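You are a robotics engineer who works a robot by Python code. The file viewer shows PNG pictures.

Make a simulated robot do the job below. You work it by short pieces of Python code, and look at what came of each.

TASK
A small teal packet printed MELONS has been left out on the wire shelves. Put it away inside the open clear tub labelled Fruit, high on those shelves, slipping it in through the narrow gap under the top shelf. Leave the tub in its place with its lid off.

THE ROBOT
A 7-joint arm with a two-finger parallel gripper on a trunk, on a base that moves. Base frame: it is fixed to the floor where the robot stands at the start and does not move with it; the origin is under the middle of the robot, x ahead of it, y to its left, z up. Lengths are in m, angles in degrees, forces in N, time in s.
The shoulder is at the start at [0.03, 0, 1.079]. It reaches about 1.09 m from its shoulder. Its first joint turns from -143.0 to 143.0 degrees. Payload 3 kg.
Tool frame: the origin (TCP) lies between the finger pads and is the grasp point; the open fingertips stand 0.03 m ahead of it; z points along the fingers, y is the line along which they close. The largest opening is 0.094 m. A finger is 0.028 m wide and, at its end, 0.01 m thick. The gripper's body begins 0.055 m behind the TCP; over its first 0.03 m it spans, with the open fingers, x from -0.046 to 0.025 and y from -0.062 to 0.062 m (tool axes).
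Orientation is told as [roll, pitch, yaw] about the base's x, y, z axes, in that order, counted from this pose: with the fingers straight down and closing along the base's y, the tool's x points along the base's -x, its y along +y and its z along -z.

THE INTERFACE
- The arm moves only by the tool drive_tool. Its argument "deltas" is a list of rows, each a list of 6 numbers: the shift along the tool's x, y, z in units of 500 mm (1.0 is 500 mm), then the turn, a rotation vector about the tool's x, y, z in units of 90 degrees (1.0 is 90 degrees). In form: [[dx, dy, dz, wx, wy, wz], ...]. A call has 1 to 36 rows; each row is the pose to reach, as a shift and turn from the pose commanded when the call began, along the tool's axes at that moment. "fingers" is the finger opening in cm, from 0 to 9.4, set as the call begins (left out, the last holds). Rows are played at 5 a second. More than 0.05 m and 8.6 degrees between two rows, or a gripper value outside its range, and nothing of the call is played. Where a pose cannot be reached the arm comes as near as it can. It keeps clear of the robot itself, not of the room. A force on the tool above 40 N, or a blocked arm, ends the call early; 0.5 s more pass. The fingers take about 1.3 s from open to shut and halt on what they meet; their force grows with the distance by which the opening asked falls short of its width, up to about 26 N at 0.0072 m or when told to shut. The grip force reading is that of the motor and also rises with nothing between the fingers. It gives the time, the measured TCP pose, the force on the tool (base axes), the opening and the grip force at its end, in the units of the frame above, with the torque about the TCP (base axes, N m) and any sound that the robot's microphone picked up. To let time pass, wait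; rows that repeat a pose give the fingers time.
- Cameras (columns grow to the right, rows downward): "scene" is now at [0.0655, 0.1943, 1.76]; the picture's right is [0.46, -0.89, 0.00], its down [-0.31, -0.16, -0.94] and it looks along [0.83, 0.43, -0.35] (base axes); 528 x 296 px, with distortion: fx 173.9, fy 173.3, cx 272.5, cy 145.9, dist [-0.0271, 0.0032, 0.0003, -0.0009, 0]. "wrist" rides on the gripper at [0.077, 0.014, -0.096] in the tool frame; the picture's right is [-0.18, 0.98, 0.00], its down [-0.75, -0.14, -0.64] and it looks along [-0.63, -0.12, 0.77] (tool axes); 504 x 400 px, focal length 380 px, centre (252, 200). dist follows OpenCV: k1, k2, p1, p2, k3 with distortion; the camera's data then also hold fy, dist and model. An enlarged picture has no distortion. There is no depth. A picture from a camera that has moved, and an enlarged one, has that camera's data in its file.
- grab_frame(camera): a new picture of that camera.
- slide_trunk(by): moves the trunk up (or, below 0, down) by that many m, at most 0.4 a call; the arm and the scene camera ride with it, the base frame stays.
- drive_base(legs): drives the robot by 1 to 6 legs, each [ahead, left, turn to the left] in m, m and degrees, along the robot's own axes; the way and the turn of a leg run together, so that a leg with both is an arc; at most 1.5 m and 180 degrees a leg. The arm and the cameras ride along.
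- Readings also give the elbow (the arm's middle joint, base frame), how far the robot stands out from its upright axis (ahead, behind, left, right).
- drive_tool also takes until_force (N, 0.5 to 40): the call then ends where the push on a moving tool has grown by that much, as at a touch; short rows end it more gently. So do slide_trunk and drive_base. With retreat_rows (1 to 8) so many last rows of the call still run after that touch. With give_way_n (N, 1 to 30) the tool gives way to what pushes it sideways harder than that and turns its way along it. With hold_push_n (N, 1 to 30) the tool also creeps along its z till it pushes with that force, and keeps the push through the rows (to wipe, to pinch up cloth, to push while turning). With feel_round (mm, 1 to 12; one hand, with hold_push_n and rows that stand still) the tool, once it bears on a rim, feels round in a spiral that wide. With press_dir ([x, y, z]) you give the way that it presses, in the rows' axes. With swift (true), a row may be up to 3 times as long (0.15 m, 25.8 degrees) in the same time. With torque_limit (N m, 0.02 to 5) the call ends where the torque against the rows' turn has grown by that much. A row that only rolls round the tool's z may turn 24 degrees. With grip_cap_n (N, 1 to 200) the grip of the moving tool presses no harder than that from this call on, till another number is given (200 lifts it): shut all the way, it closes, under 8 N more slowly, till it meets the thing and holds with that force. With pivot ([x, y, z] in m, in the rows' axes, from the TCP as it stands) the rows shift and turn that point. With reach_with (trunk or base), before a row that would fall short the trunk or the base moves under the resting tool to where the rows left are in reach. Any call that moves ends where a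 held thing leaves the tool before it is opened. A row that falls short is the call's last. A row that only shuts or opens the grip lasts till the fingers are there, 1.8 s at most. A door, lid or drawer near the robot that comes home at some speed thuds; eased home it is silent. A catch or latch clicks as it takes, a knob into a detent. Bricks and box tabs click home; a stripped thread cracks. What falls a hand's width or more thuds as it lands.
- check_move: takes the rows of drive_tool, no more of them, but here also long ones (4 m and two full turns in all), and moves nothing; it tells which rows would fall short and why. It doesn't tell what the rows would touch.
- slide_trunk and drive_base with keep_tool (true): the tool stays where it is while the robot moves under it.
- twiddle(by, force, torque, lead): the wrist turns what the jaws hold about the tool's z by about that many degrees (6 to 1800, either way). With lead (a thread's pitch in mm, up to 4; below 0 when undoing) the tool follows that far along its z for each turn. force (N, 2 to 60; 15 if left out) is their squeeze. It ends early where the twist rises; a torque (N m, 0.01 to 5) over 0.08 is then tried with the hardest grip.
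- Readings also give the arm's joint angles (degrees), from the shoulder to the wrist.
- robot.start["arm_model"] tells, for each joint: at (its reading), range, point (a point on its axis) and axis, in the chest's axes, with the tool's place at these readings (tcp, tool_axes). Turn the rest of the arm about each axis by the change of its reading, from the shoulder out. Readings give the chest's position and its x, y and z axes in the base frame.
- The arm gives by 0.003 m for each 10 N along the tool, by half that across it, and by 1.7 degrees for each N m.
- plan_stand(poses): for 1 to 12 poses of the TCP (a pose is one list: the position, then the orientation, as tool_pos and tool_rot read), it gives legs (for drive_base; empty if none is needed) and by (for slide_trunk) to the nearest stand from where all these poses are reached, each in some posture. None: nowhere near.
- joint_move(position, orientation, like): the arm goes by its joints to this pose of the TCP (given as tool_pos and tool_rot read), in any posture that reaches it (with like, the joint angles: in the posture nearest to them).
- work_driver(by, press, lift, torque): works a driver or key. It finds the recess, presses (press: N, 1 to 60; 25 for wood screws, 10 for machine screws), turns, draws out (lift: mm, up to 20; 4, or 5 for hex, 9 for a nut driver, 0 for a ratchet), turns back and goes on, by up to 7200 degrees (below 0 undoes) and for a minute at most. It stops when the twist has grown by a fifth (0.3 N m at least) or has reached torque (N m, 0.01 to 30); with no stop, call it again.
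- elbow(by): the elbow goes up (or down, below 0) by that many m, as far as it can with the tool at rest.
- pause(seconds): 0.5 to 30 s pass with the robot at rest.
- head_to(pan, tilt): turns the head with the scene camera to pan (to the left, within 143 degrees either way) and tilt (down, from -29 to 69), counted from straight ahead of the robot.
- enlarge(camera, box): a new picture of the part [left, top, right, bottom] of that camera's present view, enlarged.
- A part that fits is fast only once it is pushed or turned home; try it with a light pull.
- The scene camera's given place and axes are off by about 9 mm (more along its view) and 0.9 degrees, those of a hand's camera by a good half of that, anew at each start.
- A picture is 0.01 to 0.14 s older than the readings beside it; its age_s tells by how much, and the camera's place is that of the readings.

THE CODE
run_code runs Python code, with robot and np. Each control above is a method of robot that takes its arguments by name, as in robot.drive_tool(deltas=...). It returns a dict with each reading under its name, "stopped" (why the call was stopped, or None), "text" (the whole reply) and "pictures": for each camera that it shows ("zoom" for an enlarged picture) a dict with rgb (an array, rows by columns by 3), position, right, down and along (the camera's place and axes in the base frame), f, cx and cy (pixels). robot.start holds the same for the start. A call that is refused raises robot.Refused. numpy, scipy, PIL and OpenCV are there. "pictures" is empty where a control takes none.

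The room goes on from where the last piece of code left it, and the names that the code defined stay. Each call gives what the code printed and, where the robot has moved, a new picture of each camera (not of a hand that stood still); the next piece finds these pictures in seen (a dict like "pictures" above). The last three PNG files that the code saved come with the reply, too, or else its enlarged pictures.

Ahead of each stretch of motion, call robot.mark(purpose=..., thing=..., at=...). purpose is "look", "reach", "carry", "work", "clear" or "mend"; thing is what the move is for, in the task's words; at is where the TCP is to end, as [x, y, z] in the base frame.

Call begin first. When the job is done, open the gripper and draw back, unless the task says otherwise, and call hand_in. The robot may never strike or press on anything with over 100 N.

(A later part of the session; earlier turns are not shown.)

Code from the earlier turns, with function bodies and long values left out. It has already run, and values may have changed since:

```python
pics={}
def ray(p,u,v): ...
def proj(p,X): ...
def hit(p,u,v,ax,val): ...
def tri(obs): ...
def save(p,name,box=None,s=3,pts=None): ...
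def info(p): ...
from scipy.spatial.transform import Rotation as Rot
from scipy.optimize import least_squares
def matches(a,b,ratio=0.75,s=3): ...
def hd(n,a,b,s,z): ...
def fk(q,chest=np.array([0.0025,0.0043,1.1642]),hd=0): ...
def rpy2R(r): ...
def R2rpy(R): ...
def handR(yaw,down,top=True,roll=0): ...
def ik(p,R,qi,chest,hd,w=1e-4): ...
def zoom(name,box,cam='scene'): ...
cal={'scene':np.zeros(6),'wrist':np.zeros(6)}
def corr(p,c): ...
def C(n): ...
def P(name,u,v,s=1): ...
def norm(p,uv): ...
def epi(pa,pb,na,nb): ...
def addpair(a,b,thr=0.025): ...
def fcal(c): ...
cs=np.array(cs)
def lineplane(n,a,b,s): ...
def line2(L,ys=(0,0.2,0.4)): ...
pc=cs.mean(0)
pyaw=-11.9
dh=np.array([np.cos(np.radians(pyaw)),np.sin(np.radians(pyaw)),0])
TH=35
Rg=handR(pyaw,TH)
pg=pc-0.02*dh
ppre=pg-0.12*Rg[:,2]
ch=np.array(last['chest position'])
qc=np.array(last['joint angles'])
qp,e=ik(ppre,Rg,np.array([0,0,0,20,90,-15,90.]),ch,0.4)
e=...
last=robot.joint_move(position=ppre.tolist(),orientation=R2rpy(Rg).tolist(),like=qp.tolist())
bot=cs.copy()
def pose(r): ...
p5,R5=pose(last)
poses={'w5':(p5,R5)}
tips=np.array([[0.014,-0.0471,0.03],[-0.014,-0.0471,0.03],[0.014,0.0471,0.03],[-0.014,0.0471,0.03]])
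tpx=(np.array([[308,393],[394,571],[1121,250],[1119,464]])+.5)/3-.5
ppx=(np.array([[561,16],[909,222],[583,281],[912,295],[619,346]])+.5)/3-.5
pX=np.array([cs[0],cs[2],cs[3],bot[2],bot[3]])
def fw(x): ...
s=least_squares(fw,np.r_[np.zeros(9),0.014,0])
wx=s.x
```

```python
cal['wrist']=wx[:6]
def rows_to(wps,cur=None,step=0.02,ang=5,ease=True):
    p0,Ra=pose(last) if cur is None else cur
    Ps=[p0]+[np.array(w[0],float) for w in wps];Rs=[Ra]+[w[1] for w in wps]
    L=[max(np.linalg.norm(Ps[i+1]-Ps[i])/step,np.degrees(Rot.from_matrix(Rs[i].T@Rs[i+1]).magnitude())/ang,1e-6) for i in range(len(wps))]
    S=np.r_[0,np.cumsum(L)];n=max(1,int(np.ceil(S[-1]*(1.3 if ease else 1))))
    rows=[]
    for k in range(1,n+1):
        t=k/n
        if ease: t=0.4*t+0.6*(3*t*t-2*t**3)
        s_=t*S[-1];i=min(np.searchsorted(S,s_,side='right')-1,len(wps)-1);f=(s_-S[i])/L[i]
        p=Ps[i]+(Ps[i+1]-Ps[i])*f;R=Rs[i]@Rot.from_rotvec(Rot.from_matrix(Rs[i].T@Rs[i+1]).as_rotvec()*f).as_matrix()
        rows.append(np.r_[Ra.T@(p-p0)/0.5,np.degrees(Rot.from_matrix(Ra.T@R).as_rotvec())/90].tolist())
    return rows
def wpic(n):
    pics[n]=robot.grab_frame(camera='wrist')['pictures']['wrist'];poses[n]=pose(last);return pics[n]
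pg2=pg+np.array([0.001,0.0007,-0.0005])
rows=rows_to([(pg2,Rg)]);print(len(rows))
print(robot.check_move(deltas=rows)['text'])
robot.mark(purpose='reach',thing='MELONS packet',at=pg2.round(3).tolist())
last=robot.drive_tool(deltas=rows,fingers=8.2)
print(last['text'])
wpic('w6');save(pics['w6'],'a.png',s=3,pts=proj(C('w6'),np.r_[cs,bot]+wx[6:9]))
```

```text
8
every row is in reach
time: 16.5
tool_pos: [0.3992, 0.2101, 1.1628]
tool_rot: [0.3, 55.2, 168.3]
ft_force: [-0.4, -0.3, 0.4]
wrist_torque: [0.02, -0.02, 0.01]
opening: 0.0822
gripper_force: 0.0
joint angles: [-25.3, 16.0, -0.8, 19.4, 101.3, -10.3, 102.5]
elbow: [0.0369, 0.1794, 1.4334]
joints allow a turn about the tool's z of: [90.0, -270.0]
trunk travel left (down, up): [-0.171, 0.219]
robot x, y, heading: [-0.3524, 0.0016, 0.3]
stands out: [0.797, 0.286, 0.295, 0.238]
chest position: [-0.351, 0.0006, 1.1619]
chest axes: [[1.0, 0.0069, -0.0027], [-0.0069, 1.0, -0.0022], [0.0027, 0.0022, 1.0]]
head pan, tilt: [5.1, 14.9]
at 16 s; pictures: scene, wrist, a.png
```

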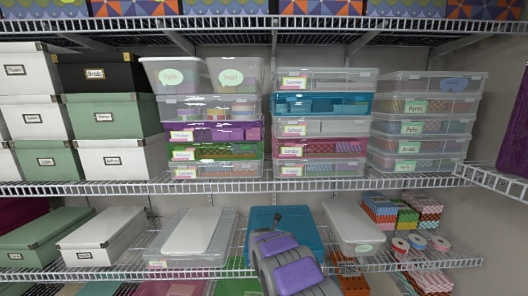

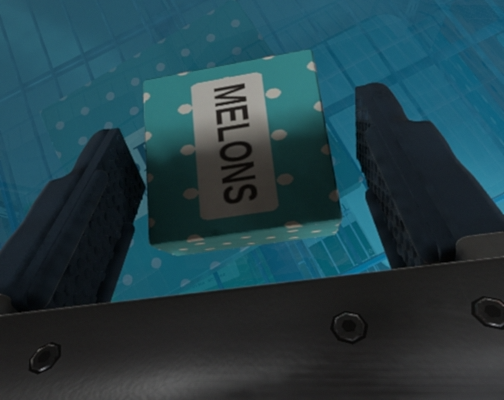

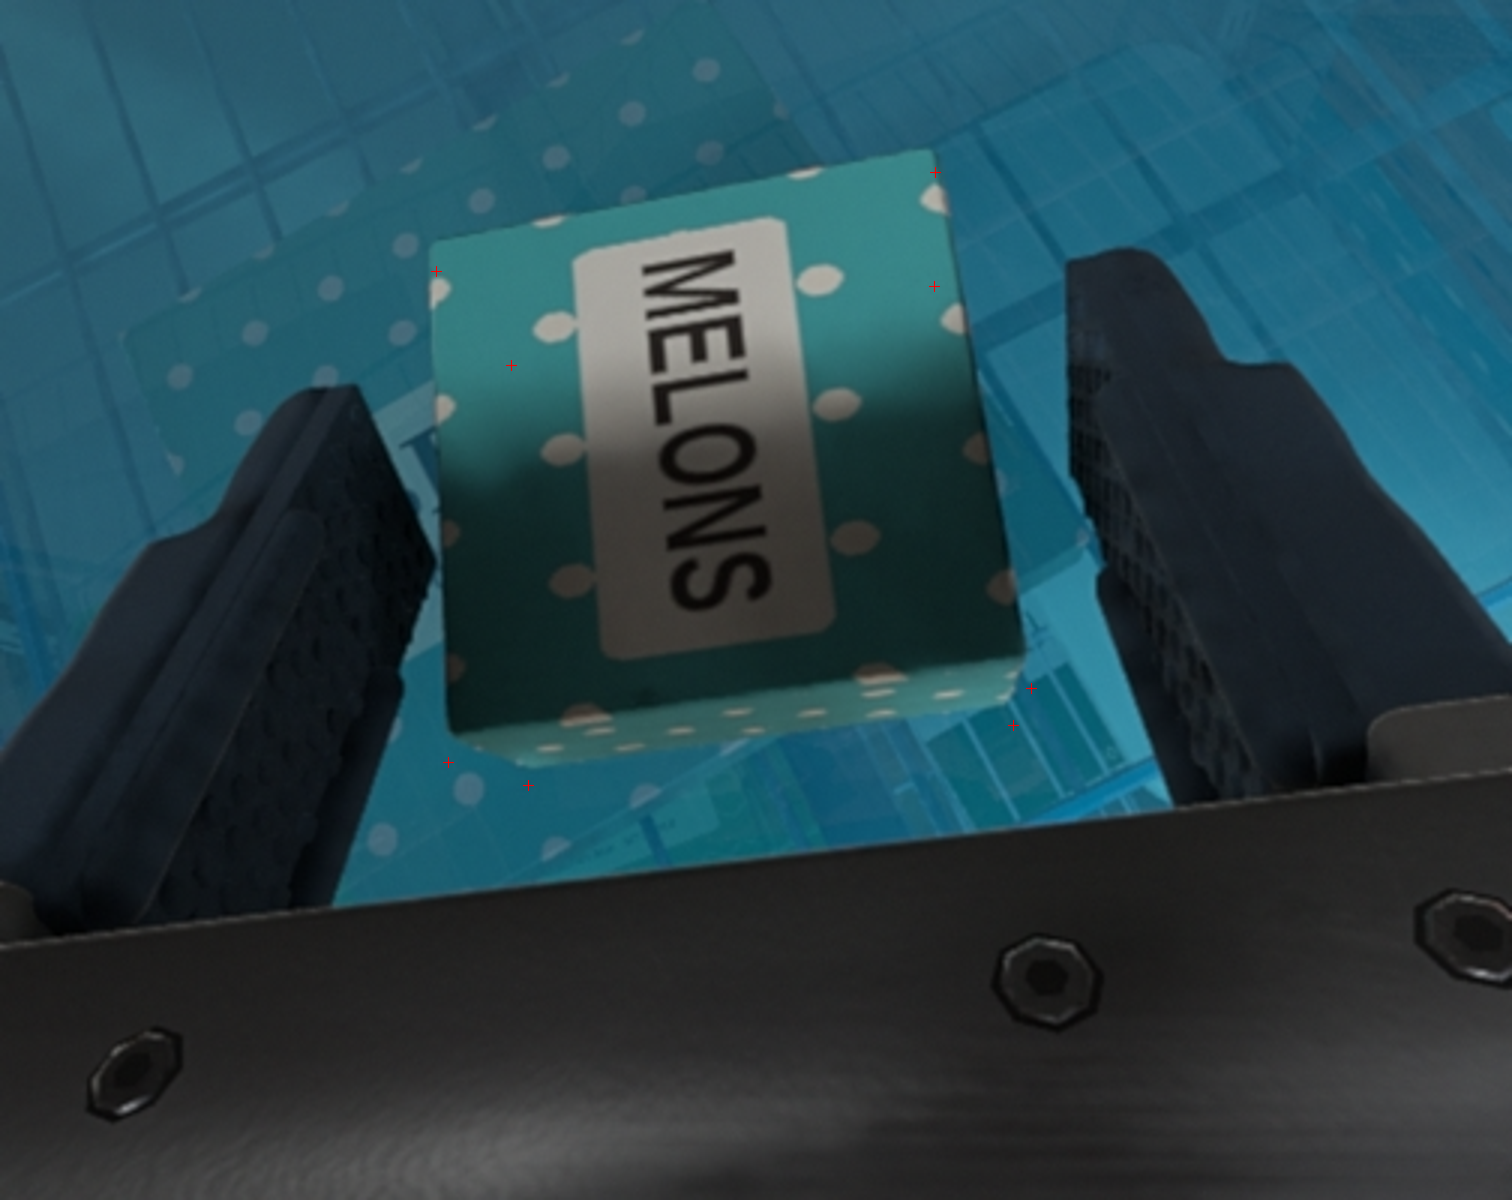

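```python
def box(x,y,z,yaw,l,w,h):
    Rz=Rot.from_euler('z',yaw,degrees=True).as_matrix()
    t=np.array([[l/2,w/2,0],[l/2,-w/2,0],[-l/2,-w/2,0],[-l/2,w/2,0]]);return np.r_[t,t-[0,0,h]]@Rz.T+[x,y,z]
px=lambda a,s=3:(np.array(a)+.5)/s-.5
o6=px([[429,241],[933,149],[1024,655],[449,734],[1010,703],[528,767]]);i6=[0,1,2,3,6,7]
o5=ppx;i5=[0,2,3,6,7]
o4=px([(681,312),(847,346),(806,476),(626,433),(805,540),(627,497)])
t6=px([[358,385],[437,563],[1065,262],[1070,473]])
def fw2(x):
    B=box(*x[6:13]);c5=corr(pics['w5'],x[:6]);c6=corr(pics['w6'],x[:6])
    t=tips.copy();t[:,0]*=x[13]/0.014;t[:,2]+=x[14];t2=t.copy();t[:,1]=np.sign(t[:,1])*(0.0471+x[18]);t2[:,1]=np.sign(t[:,1])*(0.0411+x[18])
    return np.r_[(proj(c5,B[i5])-o5).ravel()/.7,(proj(c6,B[i6])-o6).ravel()/.7,(proj(C('z4p'),B[i6]+x[15:18])-o4).ravel()/.5,
      (proj(c5,p5+t@R5.T)-tpx).ravel(),(proj(c6,poses['w6'][0]+t2@poses['w6'][1].T)-t6).ravel(),
      x[:3]/np.radians(0.35),x[3:6]/0.004,(x[13]-.014)/.001,x[14]/.001,x[15:18]/0.003,x[18]/0.001]
s=least_squares(fw2,np.r_[np.zeros(6),pc,-11.9,.062,.062,.026,.014,0,0,0,0,0]);x=s.x
print(np.degrees(x[:3]),x[3:6],x[6:13],x[13:],np.abs(s.fun).max())
B=box(*x[6:13]);print((B.mean(0)-poses['w6'][0])@poses['w6'][1], (poses['w6'][0]+tips@poses['w6'][1].T))
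wx2=x
```

```text
[ 1.0805  0.1515 -0.1457] [0.0039 0.0025 0.0048] [  0.421    0.2063   1.1549 -11.6034   0.0637   0.0638   0.0265] [ 0.0141  0.0002  0.0017 -0.0004 -0.003   0.0016] 4.444134893758189
[-0.0047 -0.0008  0.0302] [[0.4409 0.2494 1.157 ]
 [0.4252 0.2527 1.134 ]
 [0.4214 0.1573 1.1573]
 [0.4057 0.1605 1.1343]]
at 16 s; pictures: none, as the robot has not moved
```

```python
robot.mark(purpose='reach',thing='MELONS packet',at=pg2.round(3).tolist())
last=robot.drive_tool(deltas=[[0]*6],fingers=0,grip_cap_n=18)
print(last['text'])
wpic('w7');save(pics['w7'],'a.png',s=3)
```

```text
time: 17.8
tool_pos: [0.3995, 0.2104, 1.1632]
tool_rot: [-0.1, 55.2, 167.8]
ft_force: [-0.1, 0.3, 0.4]
mean force: [0.18, -0.14, 0.02]
wrist_torque: [0.0, 0.0, 0.03]
opening: 0.0675
gripper_force: 15.5
joint angles: [-25.1, 16.0, -1.0, 19.4, 101.1, -10.3, 103.1]
elbow: [0.0369, 0.1794, 1.4334]
joints allow a turn about the tool's z of: [90.0, -270.0]
trunk travel left (down, up): [-0.171, 0.219]
robot x, y, heading: [-0.3525, 0.0016, 0.3]
stands out: [0.796, 0.286, 0.295, 0.238]
chest position: [-0.3511, 0.0006, 1.1619]
chest axes: [[1.0, 0.007, -0.0028], [-0.007, 1.0, -0.0022], [0.0027, 0.0022, 1.0]]
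head pan, tilt: [5.1, 14.9]
at 18 s; pictures: scene, wrist, a.png
```

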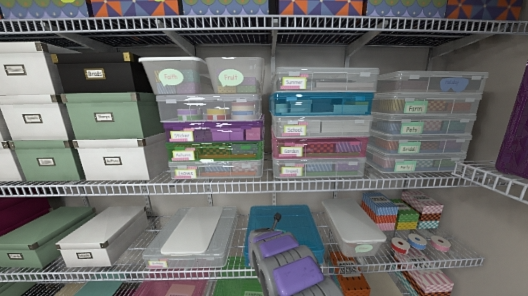

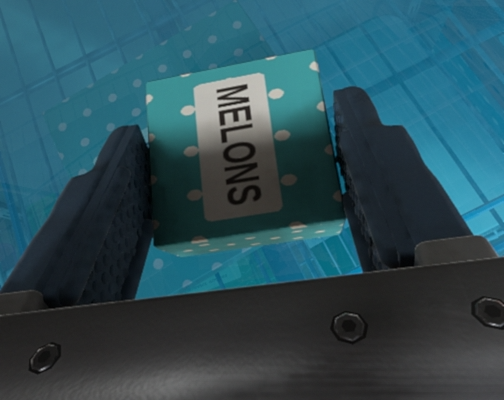

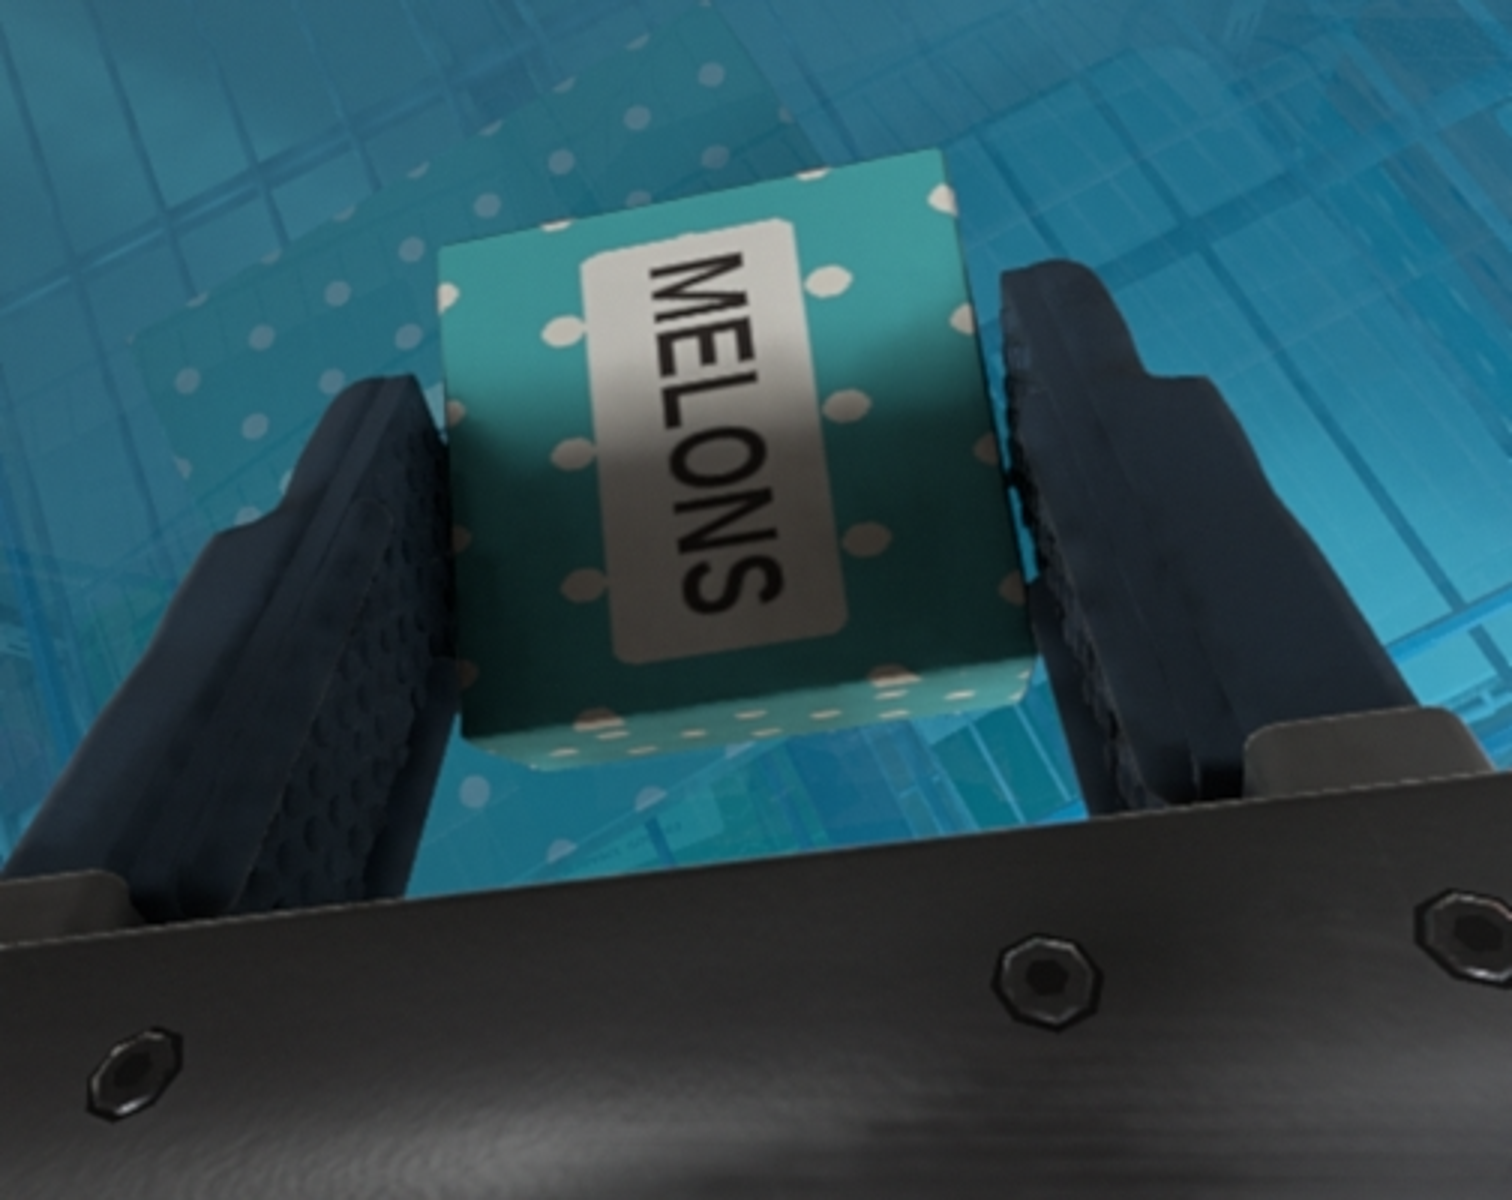

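```python
Bt=(B-poses['w7'][0])@poses['w7'][1]
p,R=pose(last)
pout=np.array([0.20,0.23,1.27])
rows=rows_to([(p+[-0.004,0.001,0.02],Rg),(p+[-0.04,0.008,0.05],Rg),(pout,Rg)],step=0.025)
print(len(rows),robot.check_move(deltas=rows)['text'])
robot.mark(purpose='carry',thing='MELONS packet',at=pout.tolist())
last=robot.drive_tool(deltas=rows)
print(last['text'])
wpic('w8');save(pics['w8'],'a.png',s=3,pts=proj(corr(pics['w8'],wx2[:6]),poses['w8'][0]+Bt@poses['w8'][1].T))
```

```text
13 every row is in reach
time: 21.0
tool_pos: [0.1985, 0.2299, 1.271]
tool_rot: [0.2, 55.0, 168.6]
ft_force: [0.0, 0.3, -0.2]
wrist_torque: [0.02, -0.01, 0.01]
opening: 0.0675
gripper_force: 14.8
joint angles: [-38.7, 5.2, -3.9, 28.3, 109.0, -12.4, 109.7]
elbow: [-0.1456, 0.1788, 1.5509]
joints allow a turn about the tool's z of: [90.0, -280.0]
trunk travel left (down, up): [-0.171, 0.219]
robot x, y, heading: [-0.3525, 0.0016, 0.3]
stands out: [0.594, 0.287, 0.318, 0.238]
chest position: [-0.3528, 0.0016, 1.163]
chest axes: [[1.0, 0.007, -0.0016], [-0.007, 1.0, -0.0021], [0.0016, 0.0022, 1.0]]
head pan, tilt: [5.1, 14.9]
at 21 s; pictures: scene, wrist, a.png
```

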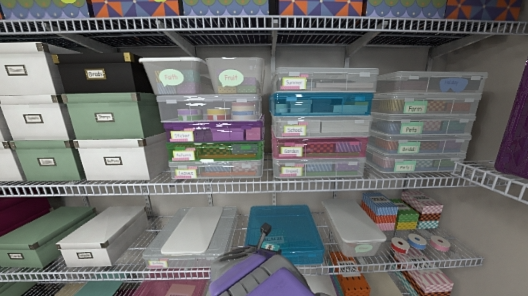

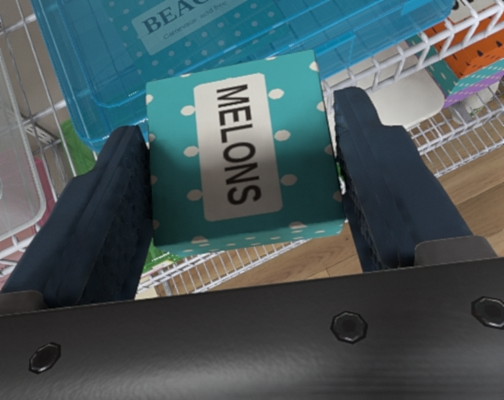

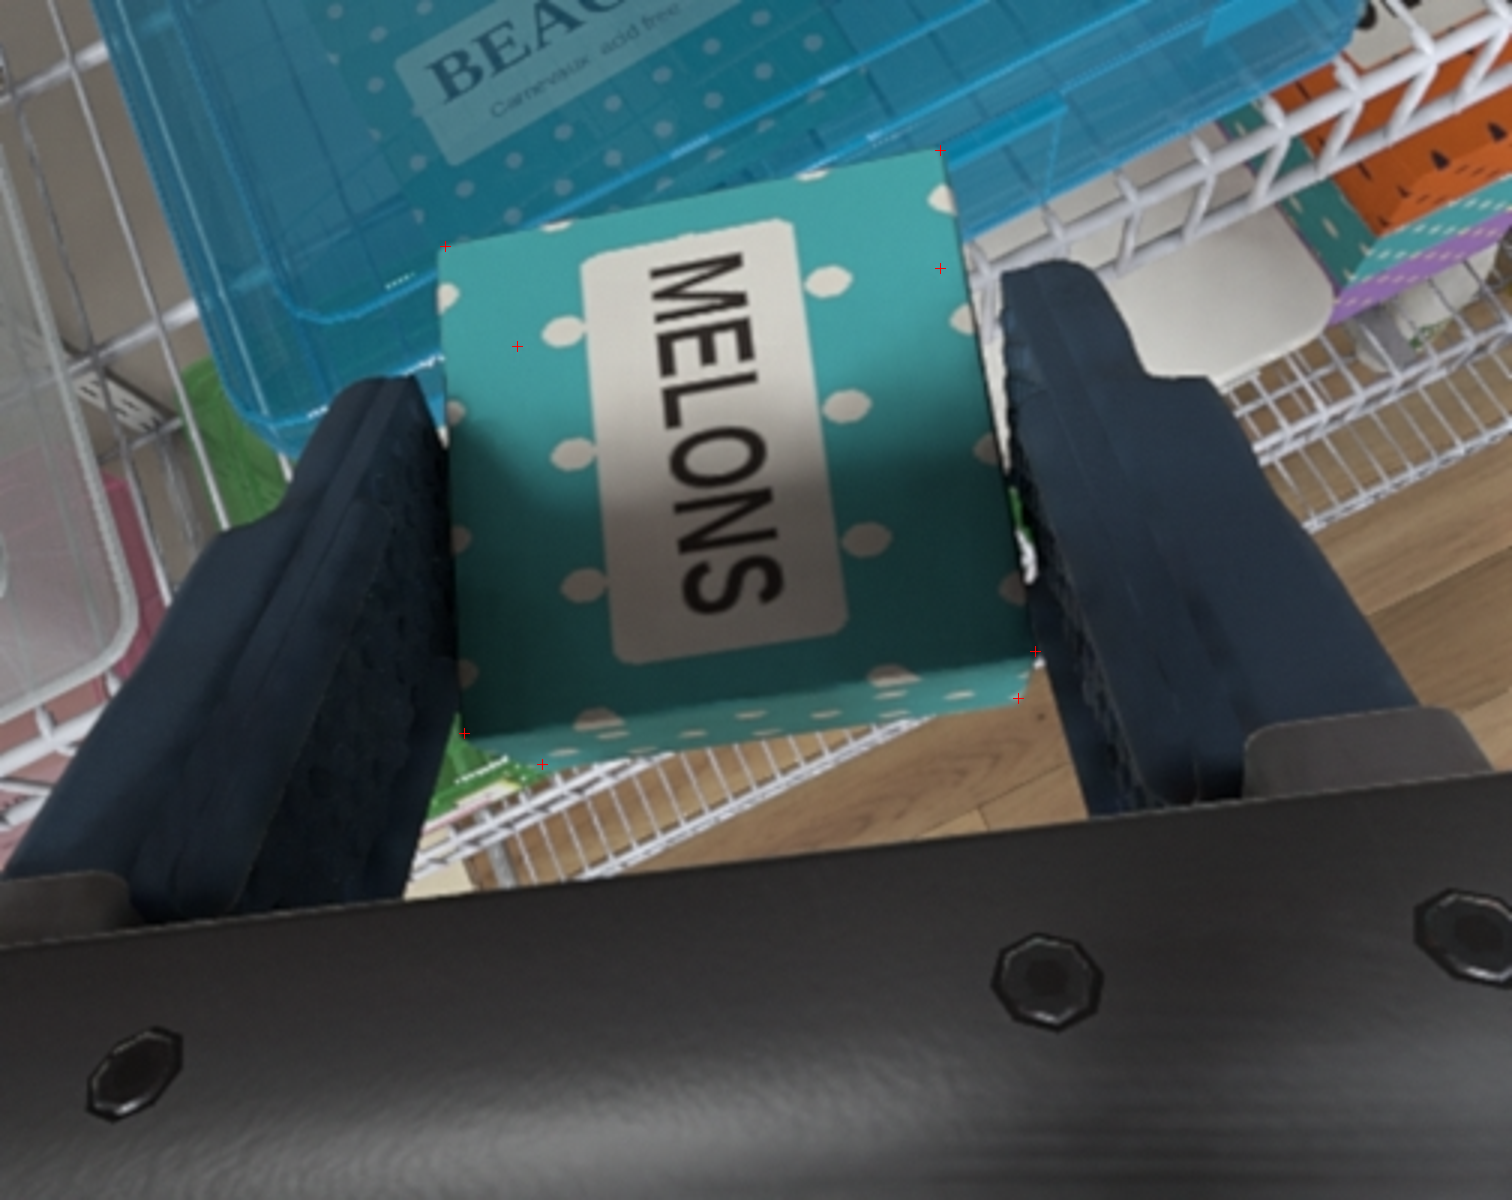

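```python
cal['wrist']=wx2[:6]
robot.mark(purpose='carry',thing='MELONS packet',at=[0.1985,0.23,1.49])
last=robot.slide_trunk(by=0.218)
print(last['text'])
pics['s9']=robot.grab_frame(camera='scene')['pictures']['scene'];info(pics['s9'])
wpic('w9')
zoom('z9t',[200,100,285,160]);zoom('z9u',[170,70,320,170]);zoom('z9m',[140,120,380,260])
save(pics['z9t'],'a.png',s=3);save(pics['z9u'],'b.png',s=3)
```

```text
time: 24.2
tool_pos: [0.1982, 0.2287, 1.4887]
tool_rot: [0.1, 55.0, 168.6]
ft_force: [-1.0, -0.3, -1.0]
wrist_torque: [0.02, -0.01, 0.0]
opening: 0.0675
gripper_force: 15.9
joint angles: [-38.4, 5.2, -4.3, 28.4, 109.6, -12.2, 109.7]
elbow: [-0.1467, 0.1801, 1.771]
trunk travel left (down, up): [-0.389, 0.001]
robot x, y, heading: [-0.3525, 0.0016, 0.3]
stands out: [0.594, 0.287, 0.318, 0.238]
chest position: [-0.3527, 0.0026, 1.3808]
chest axes: [[1.0, 0.007, -0.0016], [-0.007, 1.0, -0.0021], [0.0015, 0.0021, 1.0]]
head pan, tilt: [5.1, 14.9]
{'position': array([-0.2764,  0.1532,  1.9882]), 'right': array([ 0.0952, -0.9955,  0.002 ]), 'down': array([-0.2577, -0.0265, -0.9659]), 'along': array([ 0.9615,  0.0914, -0.2591]), 'f': 173.9, 'cx': 272.5, 'cy': 145.9, 'fy': 173.3, 'dist': array([-0.0271,  0.0032,  0.0003, -0.0009,  0.    ]), 'model': 'radial', 'age_s': 0.024}
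at 24 s; pictures: scene, wrist, a.png, b.png
```

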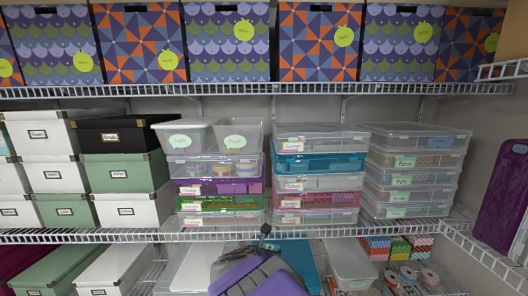

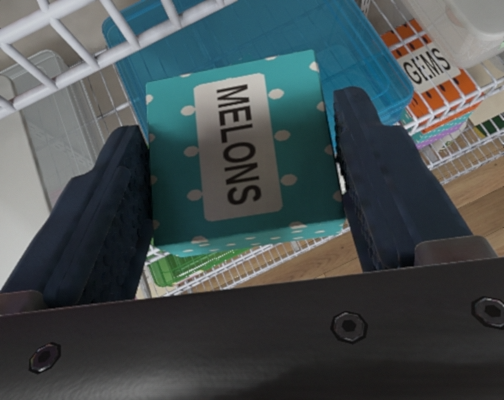

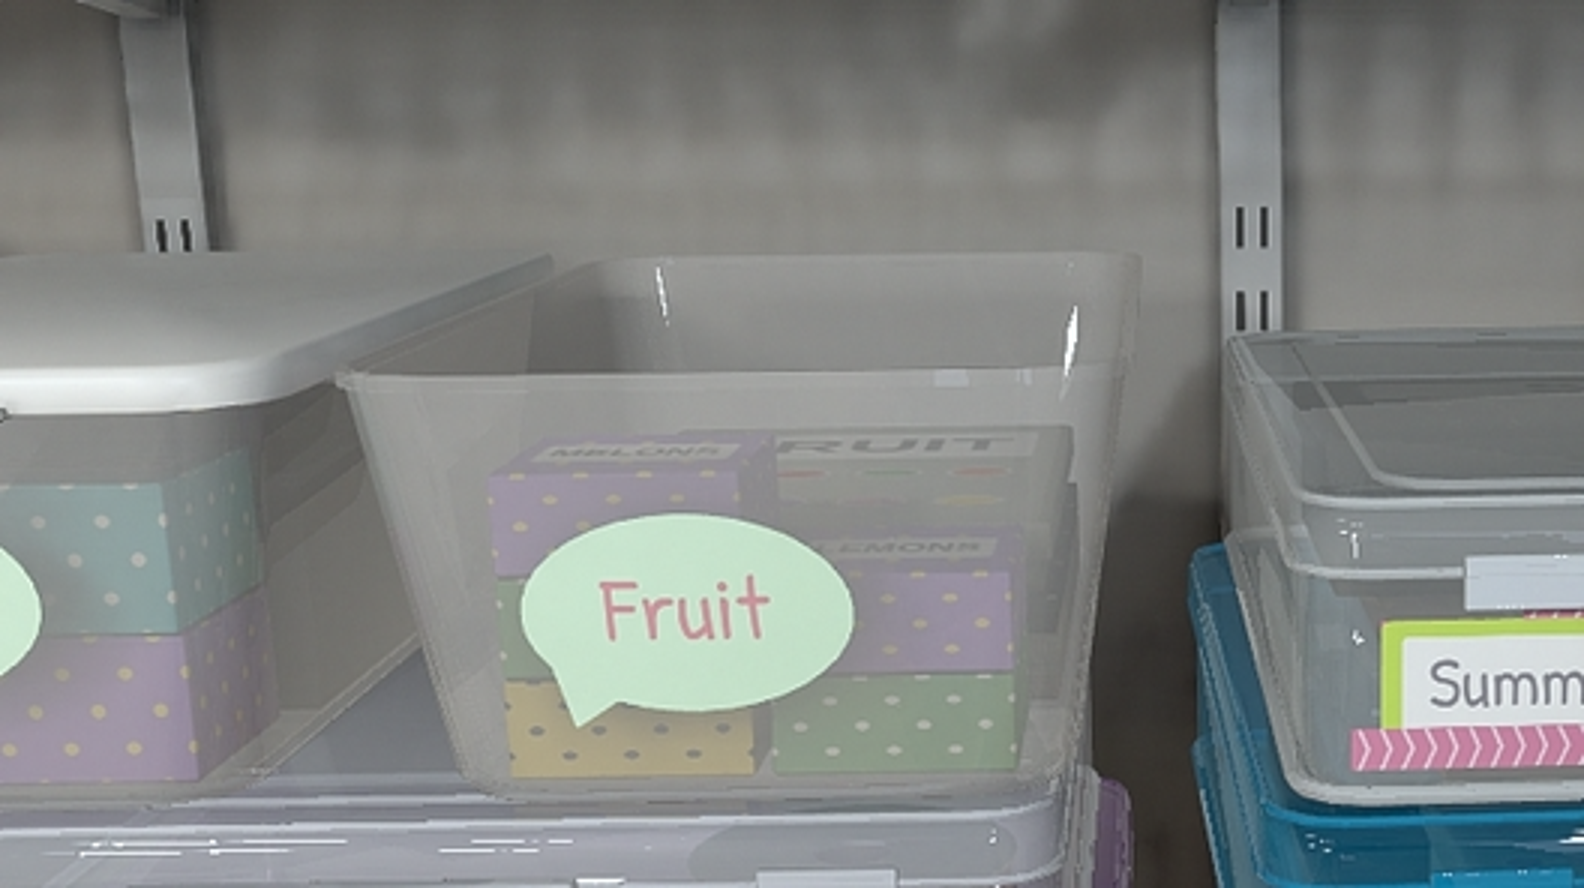

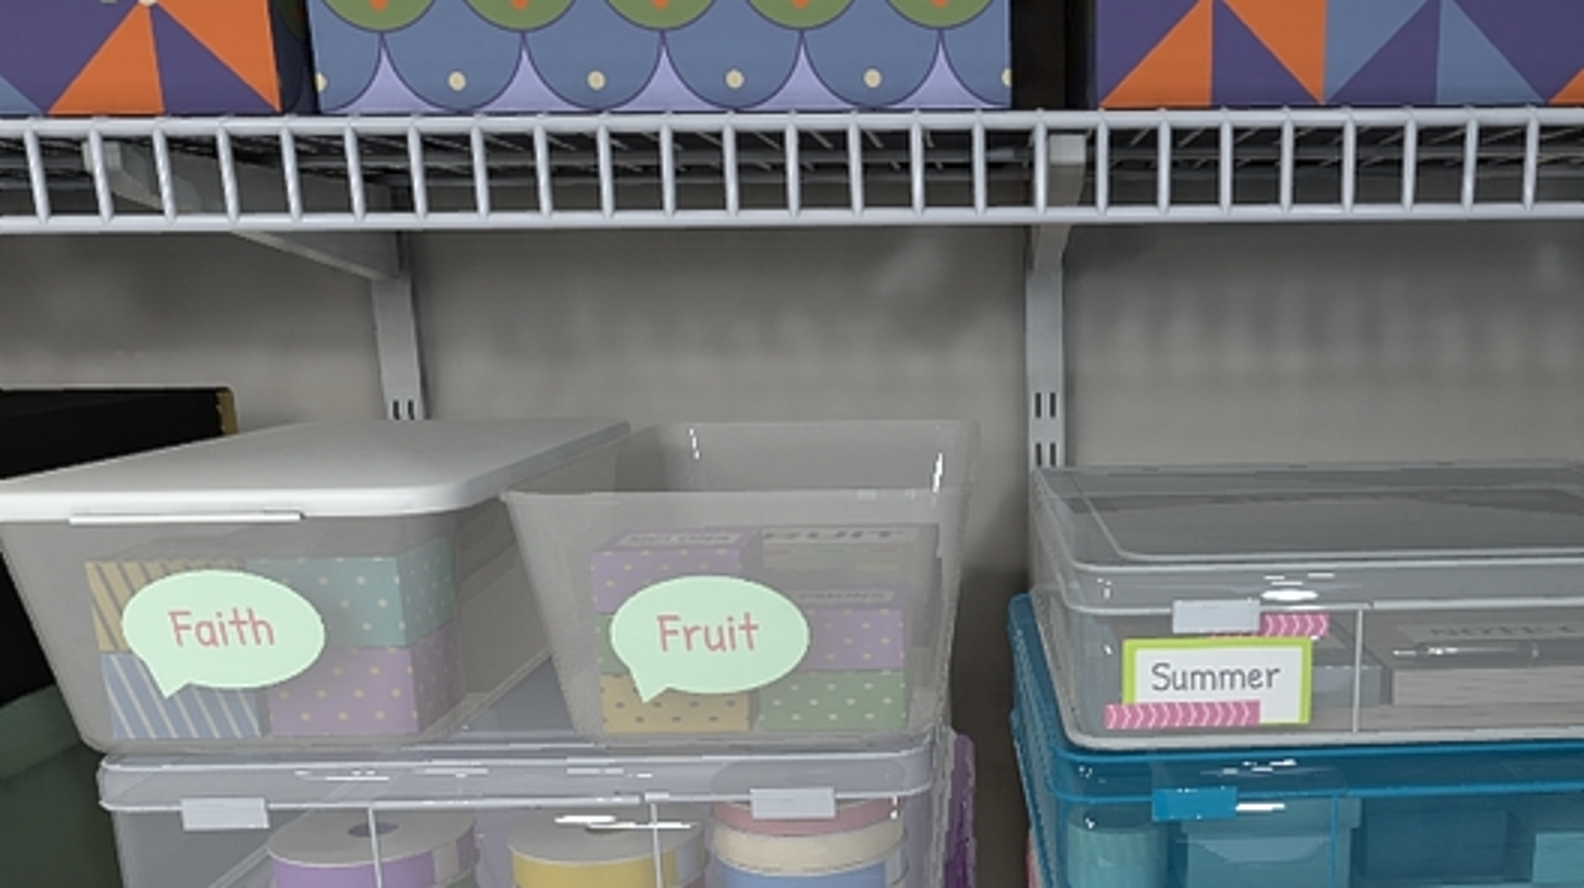

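```python
for a,b in[('s9','s4'),('z9u','z4t'),('z9t','z4t'),('z9m','z4m'),('z9u','z2'),('s9','s2'),('z9m','s0'),('z9t','z2a')]: addpair(a,b,0.01)
s=least_squares(fcal,cal['scene'],loss='cauchy');print(np.degrees(s.x[:3]),s.x[3:]);cal['scene']=s.x
SY=7.6;RS=Rot.from_euler('z',SY,degrees=True).as_matrix()
toS=lambda X:np.array(X)@RS
toB=lambda X:np.array(X)@RS.T
def T(nm,*obs):
    X,e=tri([P(*o) for o in obs]);print(nm,toS(X),np.abs(e).max());return X
T('fruit tip',('z2a',316,449,2),('z4t',641,768,3),('z9t',578,727,3))
T('right stack FR top',('z2a',722,316,2),('z4t',948,670,3),('z9t',1010,570,3))
T('right stack FL bottom',('z2a',499,516,2),('z4t',782,823,3),('z9t',777,772,3))
T('right stack FR bottom',('z2a',727,521,2),('z4t',950,823,3),('z9t',1013,768,3))
T('left stack FL top',('z2a',291,240,2),('z4t',579,590,3),('z9t',489,475,3))
T('left stack FR top',('z2a',485,229,2),('z4t',753,589,3),('z9t',738,471,3))
T('rim left',('z2a',178,138,2),('z4t',469,491,3),('z9t',336,380,3))
print('lemons back right',toS(hit(*P('z9t',1024,527,3),2,1.842)))
print('fruit box back right',toS(hit(*P('z9t',1072,427,3),2,1.842)))
print('rim back',toS(hit(*P('z9t',1138,256,3),2,1.897)),toS(hit(*P('z9t',850,254,3),2,1.897)))
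print('rim right',toS(hit(*P('z4t',1036,497,3),0,0.36)),toS(hit(*P('z2a',836,103,2),0,0.36)))
print('top lip',toS(line2([lineplane('z4t',(10,196),(1570,198),3),lineplane('z2b',(10,332),(1050,188),2),lineplane('z9u',(10,224),(1570,210),3)])))
print('rim',toS(line2([lineplane('z4t',(540,479),(960,479),3),lineplane('z2a',(240,118),(730,78),2),lineplane('z9t',(420,375),(1040,368),3)],(0.3,0.4))))
```

```text
s9 s4 275 199
z9u z4t 241 146
z9t z4t 117 67
z9m z4m 226 147
z9u z2 209 61
s9 s2 66 21
z9m s0 161 96
z9t z2a 77 43
[ 0.6458 -0.3659  0.5993] [-0.0038  0.0076  0.0157]
fruit tip [0.3853 0.3382 1.8075] 0.3
right stack FR top [0.4045 0.2293 1.8421] 0.0
right stack FL bottom [0.4039 0.2921 1.7893] 0.4
right stack FR bottom [0.4059 0.2301 1.7888] 0.8
left stack FL top [0.4031 0.3597 1.869 ] 0.5
left stack FR top [0.4032 0.2975 1.8691] 0.4
rim left [0.3833 0.3886 1.897 ] 1.6
lemons back right [0.4633 0.2285 1.842 ]
fruit box back right [0.6474 0.2203 1.842 ]
rim back [0.6928 0.1963 1.897 ] [0.7171 0.3028 1.897 ]
rim right [0.3894 0.1962 1.8963] [0.3893 0.1954 1.8949]
top lip [[ 0.4402 -0.0587  2.0066]
 [ 0.4407  0.143   2.0065]
 [ 0.4411  0.3447  2.0064]]
rim [[0.3714 0.2531 1.8983]
 [0.372  0.3539 1.8985]]
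at 24 s; pictures: none, as the robot has not moved
```

```python
print('side shelf end',tri([P('s4',1370,487,3),P('s9',441,223,1)]))
stand=toB([-0.04,0.38,0]);print(stand)
ch2=stand+[0,0,1.3808]
V=0.261
qi=np.array([40,-10,0,20,30,25,150.])
for u,z,th in[(0.29,1.952,25),(0.34,1.952,25),(0.39,1.95,25),(0.408,1.93,30),(0.413,1.912,35),(0.413,1.90,35)]:
    q,e=ik(toB([u,V,z]),handR(SY,th),qi,ch2,SY);print(u,z,th,q.round(1),round(e,4),toS(fk(q,ch2,SY)[2][3]).round(2))
    if u==0.29: qup=q
ch=np.array(last['chest position']);qc=np.array(last['joint angles'])
pup,Rup,_=fk(qup,ch,0.4);print(pup,R2rpy(Rup))
for t in np.linspace(0,1,11):
    p,Tm,pts=fk(qc+(qup-qc)*t,ch,0.4);print(toS(p).round(3),'max u',toS(p+Bt@Tm.T)[:,0].max().round(3),toS(pts[5]).round(2),R2rpy(Tm).round(0))
```

```text
side shelf end (array([ 0.2777, -0.3546,  1.5774]), [array([0.9, 0.1]), array([-0.8, -0.3])])
[-0.0899  0.3714  0.    ]
0.29 1.952 25 [ 44.9 -12.4   1.7  19.2  36.5  28.6 152.3] 0.0 [-0.03  0.38  1.85]
0.34 1.952 25 [ 38.  -10.5   0.1  18.   34.1  27.2 155.8] 0.0 [0.   0.36 1.86]
0.39 1.95 25 [ 32.4  -8.2  -0.8  16.5  30.8  26.3 159.3] 0.0 [0.04 0.35 1.86]
0.408 1.93 30 [ 30.1  -7.1  -1.3  15.9  28.   27.3 161. ] 0.0 [0.06 0.34 1.86]
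0.413 1.912 35 [ 29.   -6.5  -1.5  15.6  25.9  28.6 161.9] 0.0 [0.07 0.34 1.85]
0.413 1.9 35 [ 28.7  -7.1  -1.5  16.9  25.9  27.5 160.4] 0.0 [0.06 0.35 1.86]
[-0.0219 -0.1141  1.952 ] [   0.    65.  -179.6]
[0.221 0.279 1.496] max u 0.282 [0.07 0.33 1.61] [ -0.  55. 168.]
[0.273 0.247 1.566] max u 0.337 [0.1  0.27 1.66] [-24.  58. 152.]
[0.305 0.203 1.644] max u 0.369 [0.12 0.2  1.71] [-46.  60. 138.]
[0.313 0.152 1.721] max u 0.376 [0.12 0.13 1.76] [-63.  62. 127.]
[0.3   0.099 1.791] max u 0.367 [0.11 0.07 1.81] [-76.  65. 120.]
[0.269 0.049 1.849] max u 0.337 [0.08 0.01 1.86] [-83.  69. 117.]
[0.223 0.004 1.893] max u 0.292 [ 0.03 -0.04  1.9 ] [-80.  73. 121.]
[ 0.168 -0.036  1.923] max u 0.237 [-0.02 -0.08  1.94] [-63.  77. 137.]
[ 0.105 -0.069  1.941] max u 0.172 [-0.08 -0.1   1.98] [-31.  77. 165.]
[ 0.037 -0.095  1.95 ] max u 0.1 [-0.15 -0.1   2.01] [  -9.   72. -180.]
[-0.037 -0.11   1.952] max u 0.025 [-0.21 -0.09  2.03] [   0.   65. -180.]
at 24 s; pictures: none, as the robot has not moved
```

```python
p,R=pose(last)
rows=rows_to([(pup,Rup)],step=0.03);print(len(rows))
cm=robot.check_move(deltas=rows);print(cm)
q=qc.copy()
for f in np.linspace(0.1,1,10):
    pm=p+(pup-p)*f;Rm=R@Rot.from_rotvec(Rot.from_matrix(R.T@Rup).as_rotvec()*f).as_matrix()
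    q,e=ik(pm,Rm,q,ch,0.4)
    mx=max(toS(fk(q+(qup-q)*t,ch,.4)[0]+Bt@fk(q+(qup-q)*t,ch,.4)[1].T)[:,0].max() for t in np.linspace(0,1,15))
    print(round(f,1),pm.round(3),q.round(0),round(e,4),'bulge',round(mx,3))
```

```text
27
{'stopped': None, 'text': 'every row is in reach', 'every row is in reach': '', 'pictures': {}}
0.1 [0.176 0.194 1.535] [-28.   1.  -1.  32.  91. -10. 115.] 0.0 bulge 0.327
0.2 [0.154 0.16  1.581] [-25.  -3.   0.  34.  93.  -9. 107.] 0.0 bulge 0.293
0.3 [0.132 0.126 1.628] [-21.  -6.   1.  34. 100.  -9.  94.] 0.0 bulge 0.26
0.4 [0.11  0.092 1.674] [-16.  -9.   2.  35. 113.  -8.  75.] 0.0 bulge 0.228
0.5 [0.088 0.057 1.72 ] [-11. -11.   3.  34. 129.  -9.  54.] 0.0 bulge 0.193
0.6 [0.066 0.023 1.767] [ -5. -13.   4.  34. 147. -10.  32.] 0.0 bulge 0.159
0.7 [ 0.044 -0.011  1.813] [  1. -15.   4.  32. 164. -12.  12.] 0.0 bulge 0.123
0.8 [ 0.022 -0.046  1.859] [  8. -15.   8.  29. 164. -15.   4.] 0.0 bulge 0.089
0.9 [ 0.    -0.08   1.906] [ 11. -15.  12.  26. 164. -19.  -3.] 0.0 bulge 0.059
1.0 [-0.022 -0.114  1.952] [ 10. -13.  13.  22. 164. -23.  -9.] 0.0 bulge 0.051
at 24 s; pictures: scene, wrist
```

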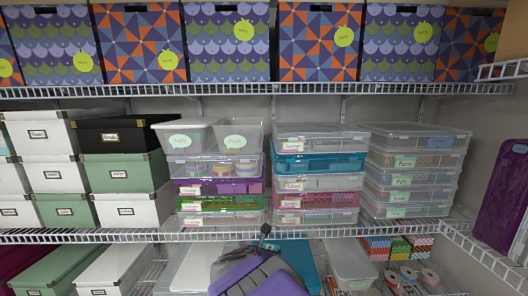

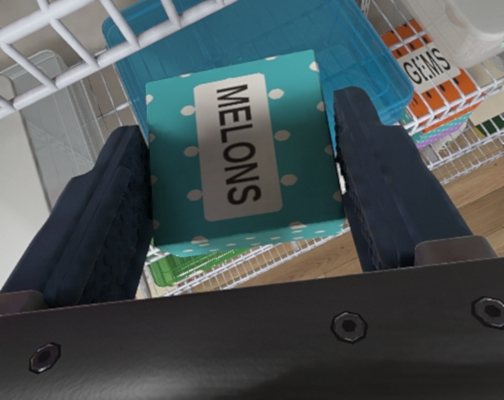

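```python
f=0.35
pm=p+(pup-p)*f;Rm=R@Rot.from_rotvec(Rot.from_matrix(R.T@Rup).as_rotvec()*f).as_matrix()
robot.mark(purpose='carry',thing='MELONS packet',at=pup.round(3).tolist())
last=robot.drive_tool(deltas=rows_to([(pm,Rm)],step=0.035))
print(last['text'])
qc=np.array(last['joint angles'])
mx=max(toS(fk(qc+(qup-qc)*t,ch,.4)[0]+Bt@fk(qc+(qup-qc)*t,ch,.4)[1].T)[:,0].max() for t in np.linspace(0,1,15));print('bulge',mx)
if last['stopped'] is None and mx<0.29:
    last=robot.joint_move(position=pup.tolist(),orientation=R2rpy(Rup).tolist(),like=qup.tolist())
    print(last['text'])
```

```text
time: 26.5
tool_pos: [0.1232, 0.1069, 1.6504]
tool_rot: [-0.6, 58.1, 171.9]
ft_force: [-0.7, 0.2, -0.3]
wrist_torque: [-0.02, 0.01, -0.03]
opening: 0.0675
gripper_force: 15.1
joint angles: [-36.9, -5.1, 7.0, 29.9, 106.6, -16.9, 81.3]
elbow: [-0.2477, -0.0009, 1.8405]
joints allow a turn about the tool's z of: [120.0, -250.0]
trunk travel left (down, up): [-0.389, 0.001]
robot x, y, heading: [-0.3525, 0.0016, 0.3]
stands out: [0.515, 0.287, 0.238, 0.238]
chest position: [-0.3525, 0.0012, 1.3802]
chest axes: [[1.0, 0.007, -0.001], [-0.007, 1.0, -0.0006], [0.001, 0.0006, 1.0]]
head pan, tilt: [5.1, 14.9]
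bulge 0.2698784734136474
Traceback (most recent call last):
  File "code28", line 9, in <module>
    last=robot.joint_move(position=pup.tolist(),orientation=R2rpy(Rup).tolist(),like=qup.tolist())
Refused: it found no way there; nothing moved
at 26 s; pictures: scene, wrist
```

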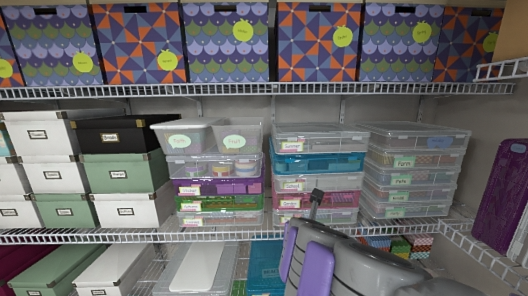

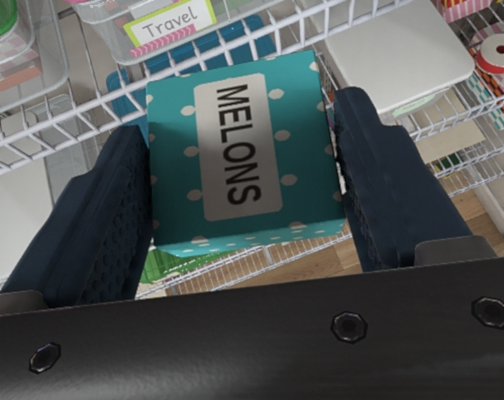

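```python
ch=np.array(last['chest position']);p,R=pose(last)
def dev(qa,qb):
    A=fk(qa,ch,.4)[0];Bb=fk(qb,ch,.4)[0];d=Bb-A;out=[];out2=[];mu=[];zz=[]
    for t in np.linspace(0,1,21):
        x,Tm,_=fk(qa+(qb-qa)*t,ch,.4);s_=np.clip((x-A)@d/(d@d),0,1)
        out.append(np.linalg.norm(x-A-s_*d));out2.append(np.linalg.norm(x-A-t*d));mu.append(toS(x+Bt@Tm.T)[:,0].max());zz.append(x[2])
    return np.round([max(out),max(out2),max(mu),min(zz)-min(A[2],Bb[2])],3)
print(dev(qc,qup))
print(robot.check_move(deltas=rows_to([(pup,Rup)],step=0.03))['text'])
for ah,lt,z,th in[(0.33,-0.12,1.952,25),(0.38,-0.12,1.952,25),(0.38,-0.12,1.952,15),(0.38,-0.12,1.952,5),(0.42,-0.12,1.952,20)]:
    pt=np.array([ch[0]+ah,ch[1]+lt,z]);Rt=handR(0.4,th)
    q,e=ik(pt,Rt,qup,ch,.4);print(ah,lt,z,th,q.round(0),round(e,4),dev(qc,q))
# would the whole insertion be reachable in the present wrist branch?
for lt in(-0.12,-0.06,0.0):
    w=[(np.array([ch[0]+0.04+u,ch[1]+lt,z]),handR(0.4,th)) for u,z,th in[(0.29,1.952,25),(0.39,1.95,25),(0.408,1.93,30),(0.413,1.912,35),(0.413,1.90,35)]]
    rr=rows_to(w,step=0.02,ease=False);print(lt,len(rr),robot.check_move(deltas=rr)['text'])
```

```text
[0.178 0.187 0.269 0.   ]
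every row is in reach
0.33 -0.12 1.952 25 [ 45. -12.   2.  19.  36.  29. 152.] 0.0 [0.179 0.188 0.27  0.   ]
0.38 -0.12 1.952 25 [ 40. -10.  -0.  18.  37.  27. 155.] 0.0 [0.17  0.18  0.277 0.   ]
0.38 -0.12 1.952 15 [ 42. -12.   1.  21.  43.  23. 147.] 0.0 [0.145 0.158 0.269 0.   ]
0.38 -0.12 1.952 5 [ 43. -13.   2.  24.  52.  18. 136.] 0.0 [0.123 0.139 0.262 0.   ]
0.42 -0.12 1.952 20 [ 36. -10.  -1.  19.  37.  24. 154.] 0.0 [0.153 0.163 0.279 0.   ]
-0.12 29 every row is in reach
-0.06 27 every row is in reach
0.0 26 every row is in reach
at 26 s; pictures: scene, wrist
```

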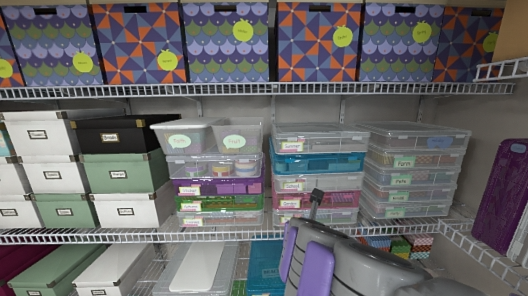

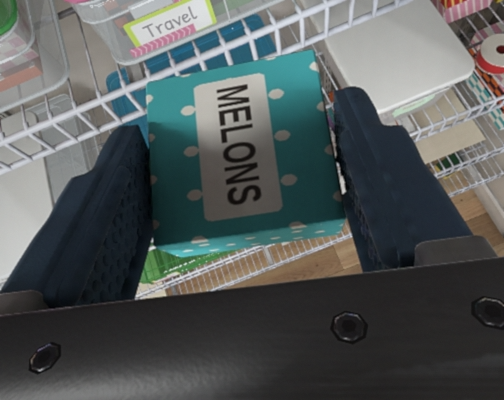

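```python
for lt in(-0.11,-0.08,-0.05):
  for du,dz,dy in[(0,0,0),(0.02,0.01,3),(0.02,0.01,-3),(-0.02,0.015,3),(0.04,0.02,0)]:
    w=[(np.array([ch[0]+0.04+u+du,ch[1]+lt,z+dz]),handR(0.4+dy,th)) for u,z,th in[(0.27,1.952,25),(0.39,1.95,25),(0.408,1.93,30),(0.413,1.912,35),(0.413,1.90,35)]]
    rr=rows_to(w,step=0.02,ease=False);print(lt,du,dz,dy,len(rr),robot.check_move(deltas=rr)['text'])
q=qc.copy()
for u,z,th in[(0.27,1.952,25),(0.39,1.95,25),(0.408,1.93,30),(0.413,1.912,35),(0.413,1.90,35)]:
    q,e=ik(np.array([ch[0]+0.04+u,ch[1]-0.08,z]),handR(0.4,th),q,ch,.4);print(q.round(0),e,(fk(q,ch,.4)[2][3]-ch).round(2))
```

```text
-0.11 0 0 0 30 every row is in reach
-0.11 0.02 0.01 3 30 every row is in reach
-0.11 0.02 0.01 -3 30 every row is in reach
-0.11 -0.02 0.015 3 31 every row is in reach
-0.11 0.04 0.02 0 30 every row is in reach
-0.08 0 0 0 29 every row is in reach
-0.08 0.02 0.01 3 29 every row is in reach
-0.08 0.02 0.01 -3 29 every row is in reach
-0.08 -0.02 0.015 3 30 every row is in reach
-0.08 0.04 0.02 0 29 every row is in reach
-0.05 0 0 0 28 every row is in reach
-0.05 0.02 0.01 3 28 every row is in reach
-0.05 0.02 0.01 -3 28 every row is in reach
-0.05 -0.02 0.015 3 29 every row is in reach
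-0.05 0.04 0.02 0 28 every row is in reach
[ -3. -15.  14.  22. 149. -24.   2.] 2.1581324219908872e-07 [-0.02 -0.09  0.44]
[  1.  -9.  10.  20. 163. -21.  -4.] 8.322669425510645e-08 [ 0.07 -0.06  0.47]
[  1.  -8.   9.  20. 164. -22.  -5.] 7.804783512689918e-08 [ 0.09 -0.06  0.47]
[  1.  -8.   9.  19. 164. -23.  -5.] 7.47396191212147e-08 [ 0.1  -0.06  0.47]
[  2.  -8.   9.  21. 164. -22.  -4.] 8.260751808261501e-08 [ 0.09 -0.06  0.47]
at 26 s; pictures: scene, wrist
```

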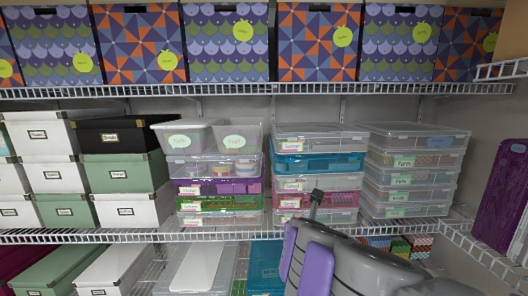

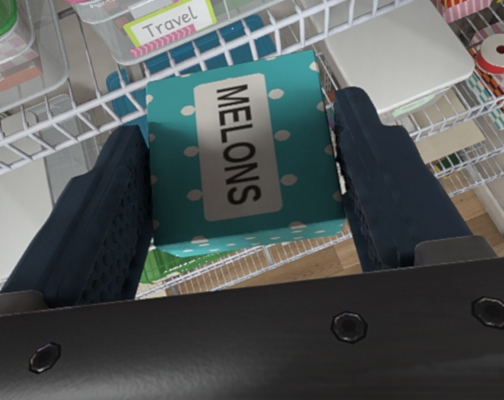

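```python
pup=np.array([ch[0]+0.33,ch[1]-0.06+0.002,1.955]);Rup=handR(0.4,25)
robot.mark(purpose='carry',thing='MELONS packet',at=toB([0.28,V,1.955]).round(3).tolist())
last=robot.drive_tool(deltas=rows_to([(pup,Rup)],step=0.035))
print(last['text'])
stand=toB([-0.05,V+0.06,0]);bx,by,bh=last['robot x, y, heading'];turn=SY-0.4
d=Rot.from_euler('z',-(bh+turn/2),degrees=True).apply(stand-[bx,by,0]);print(stand,d)
if last['stopped'] is None and np.linalg.norm(np.array(last['tool_pos'])-pup)<0.01:
    last=robot.drive_base(legs=[[float(d[0]),float(d[1]),turn]])
    print(last['text']);print(toS(last['tool_pos']))
```

```text
time: 30.3
tool_pos: [-0.0241, -0.0548, 1.9562]
tool_rot: [0.1, 65.3, -179.5]
ft_force: [-0.1, 0.1, -0.3]
wrist_torque: [-0.01, -0.02, 0.01]
opening: 0.0675
gripper_force: 15.7
joint angles: [-65.4, -10.8, 3.9, 15.5, 115.8, -32.3, 25.2]
elbow: [-0.3534, -0.1524, 1.8818]
joints allow a turn about the tool's z of: [170.0, -200.0]
trunk travel left (down, up): [-0.389, 0.001]
robot x, y, heading: [-0.3525, 0.0016, 0.3]
stands out: [0.362, 0.287, 0.238, 0.239]
chest position: [-0.3538, -0.0013, 1.3802]
chest axes: [[1.0, 0.007, -0.0004], [-0.007, 1.0, 0.0005], [0.0004, -0.0005, 1.0]]
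head pan, tilt: [5.1, 14.9]
[-0.092   0.3116  0.    ] [0.281  0.2915 0.    ]
time: 33.4
tool_pos: [0.2382, 0.2915, 1.9551]
tool_rot: [0.2, 65.4, -172.4]
ft_force: [-0.1, 0.3, -1.4]
wrist_torque: [0.05, -0.02, -0.02]
opening: 0.0675
gripper_force: 15.3
joint angles: [-65.4, -10.8, 3.9, 15.5, 115.8, -32.3, 25.3]
elbow: [-0.0724, 0.1528, 1.8814]
trunk travel left (down, up): [-0.388, 0.002]
robot x, y, heading: [-0.0984, 0.3054, 7.3]
stands out: [0.362, 0.295, 0.267, 0.257]
chest position: [-0.0944, 0.3043, 1.3806]
chest axes: [[0.9915, 0.13, -0.0004], [-0.13, 0.9915, 0.0006], [0.0004, -0.0005, 1.0]]
head pan, tilt: [5.1, 14.9]
[0.2747 0.2574 1.9551]
at 33 s; pictures: scene, wrist
```

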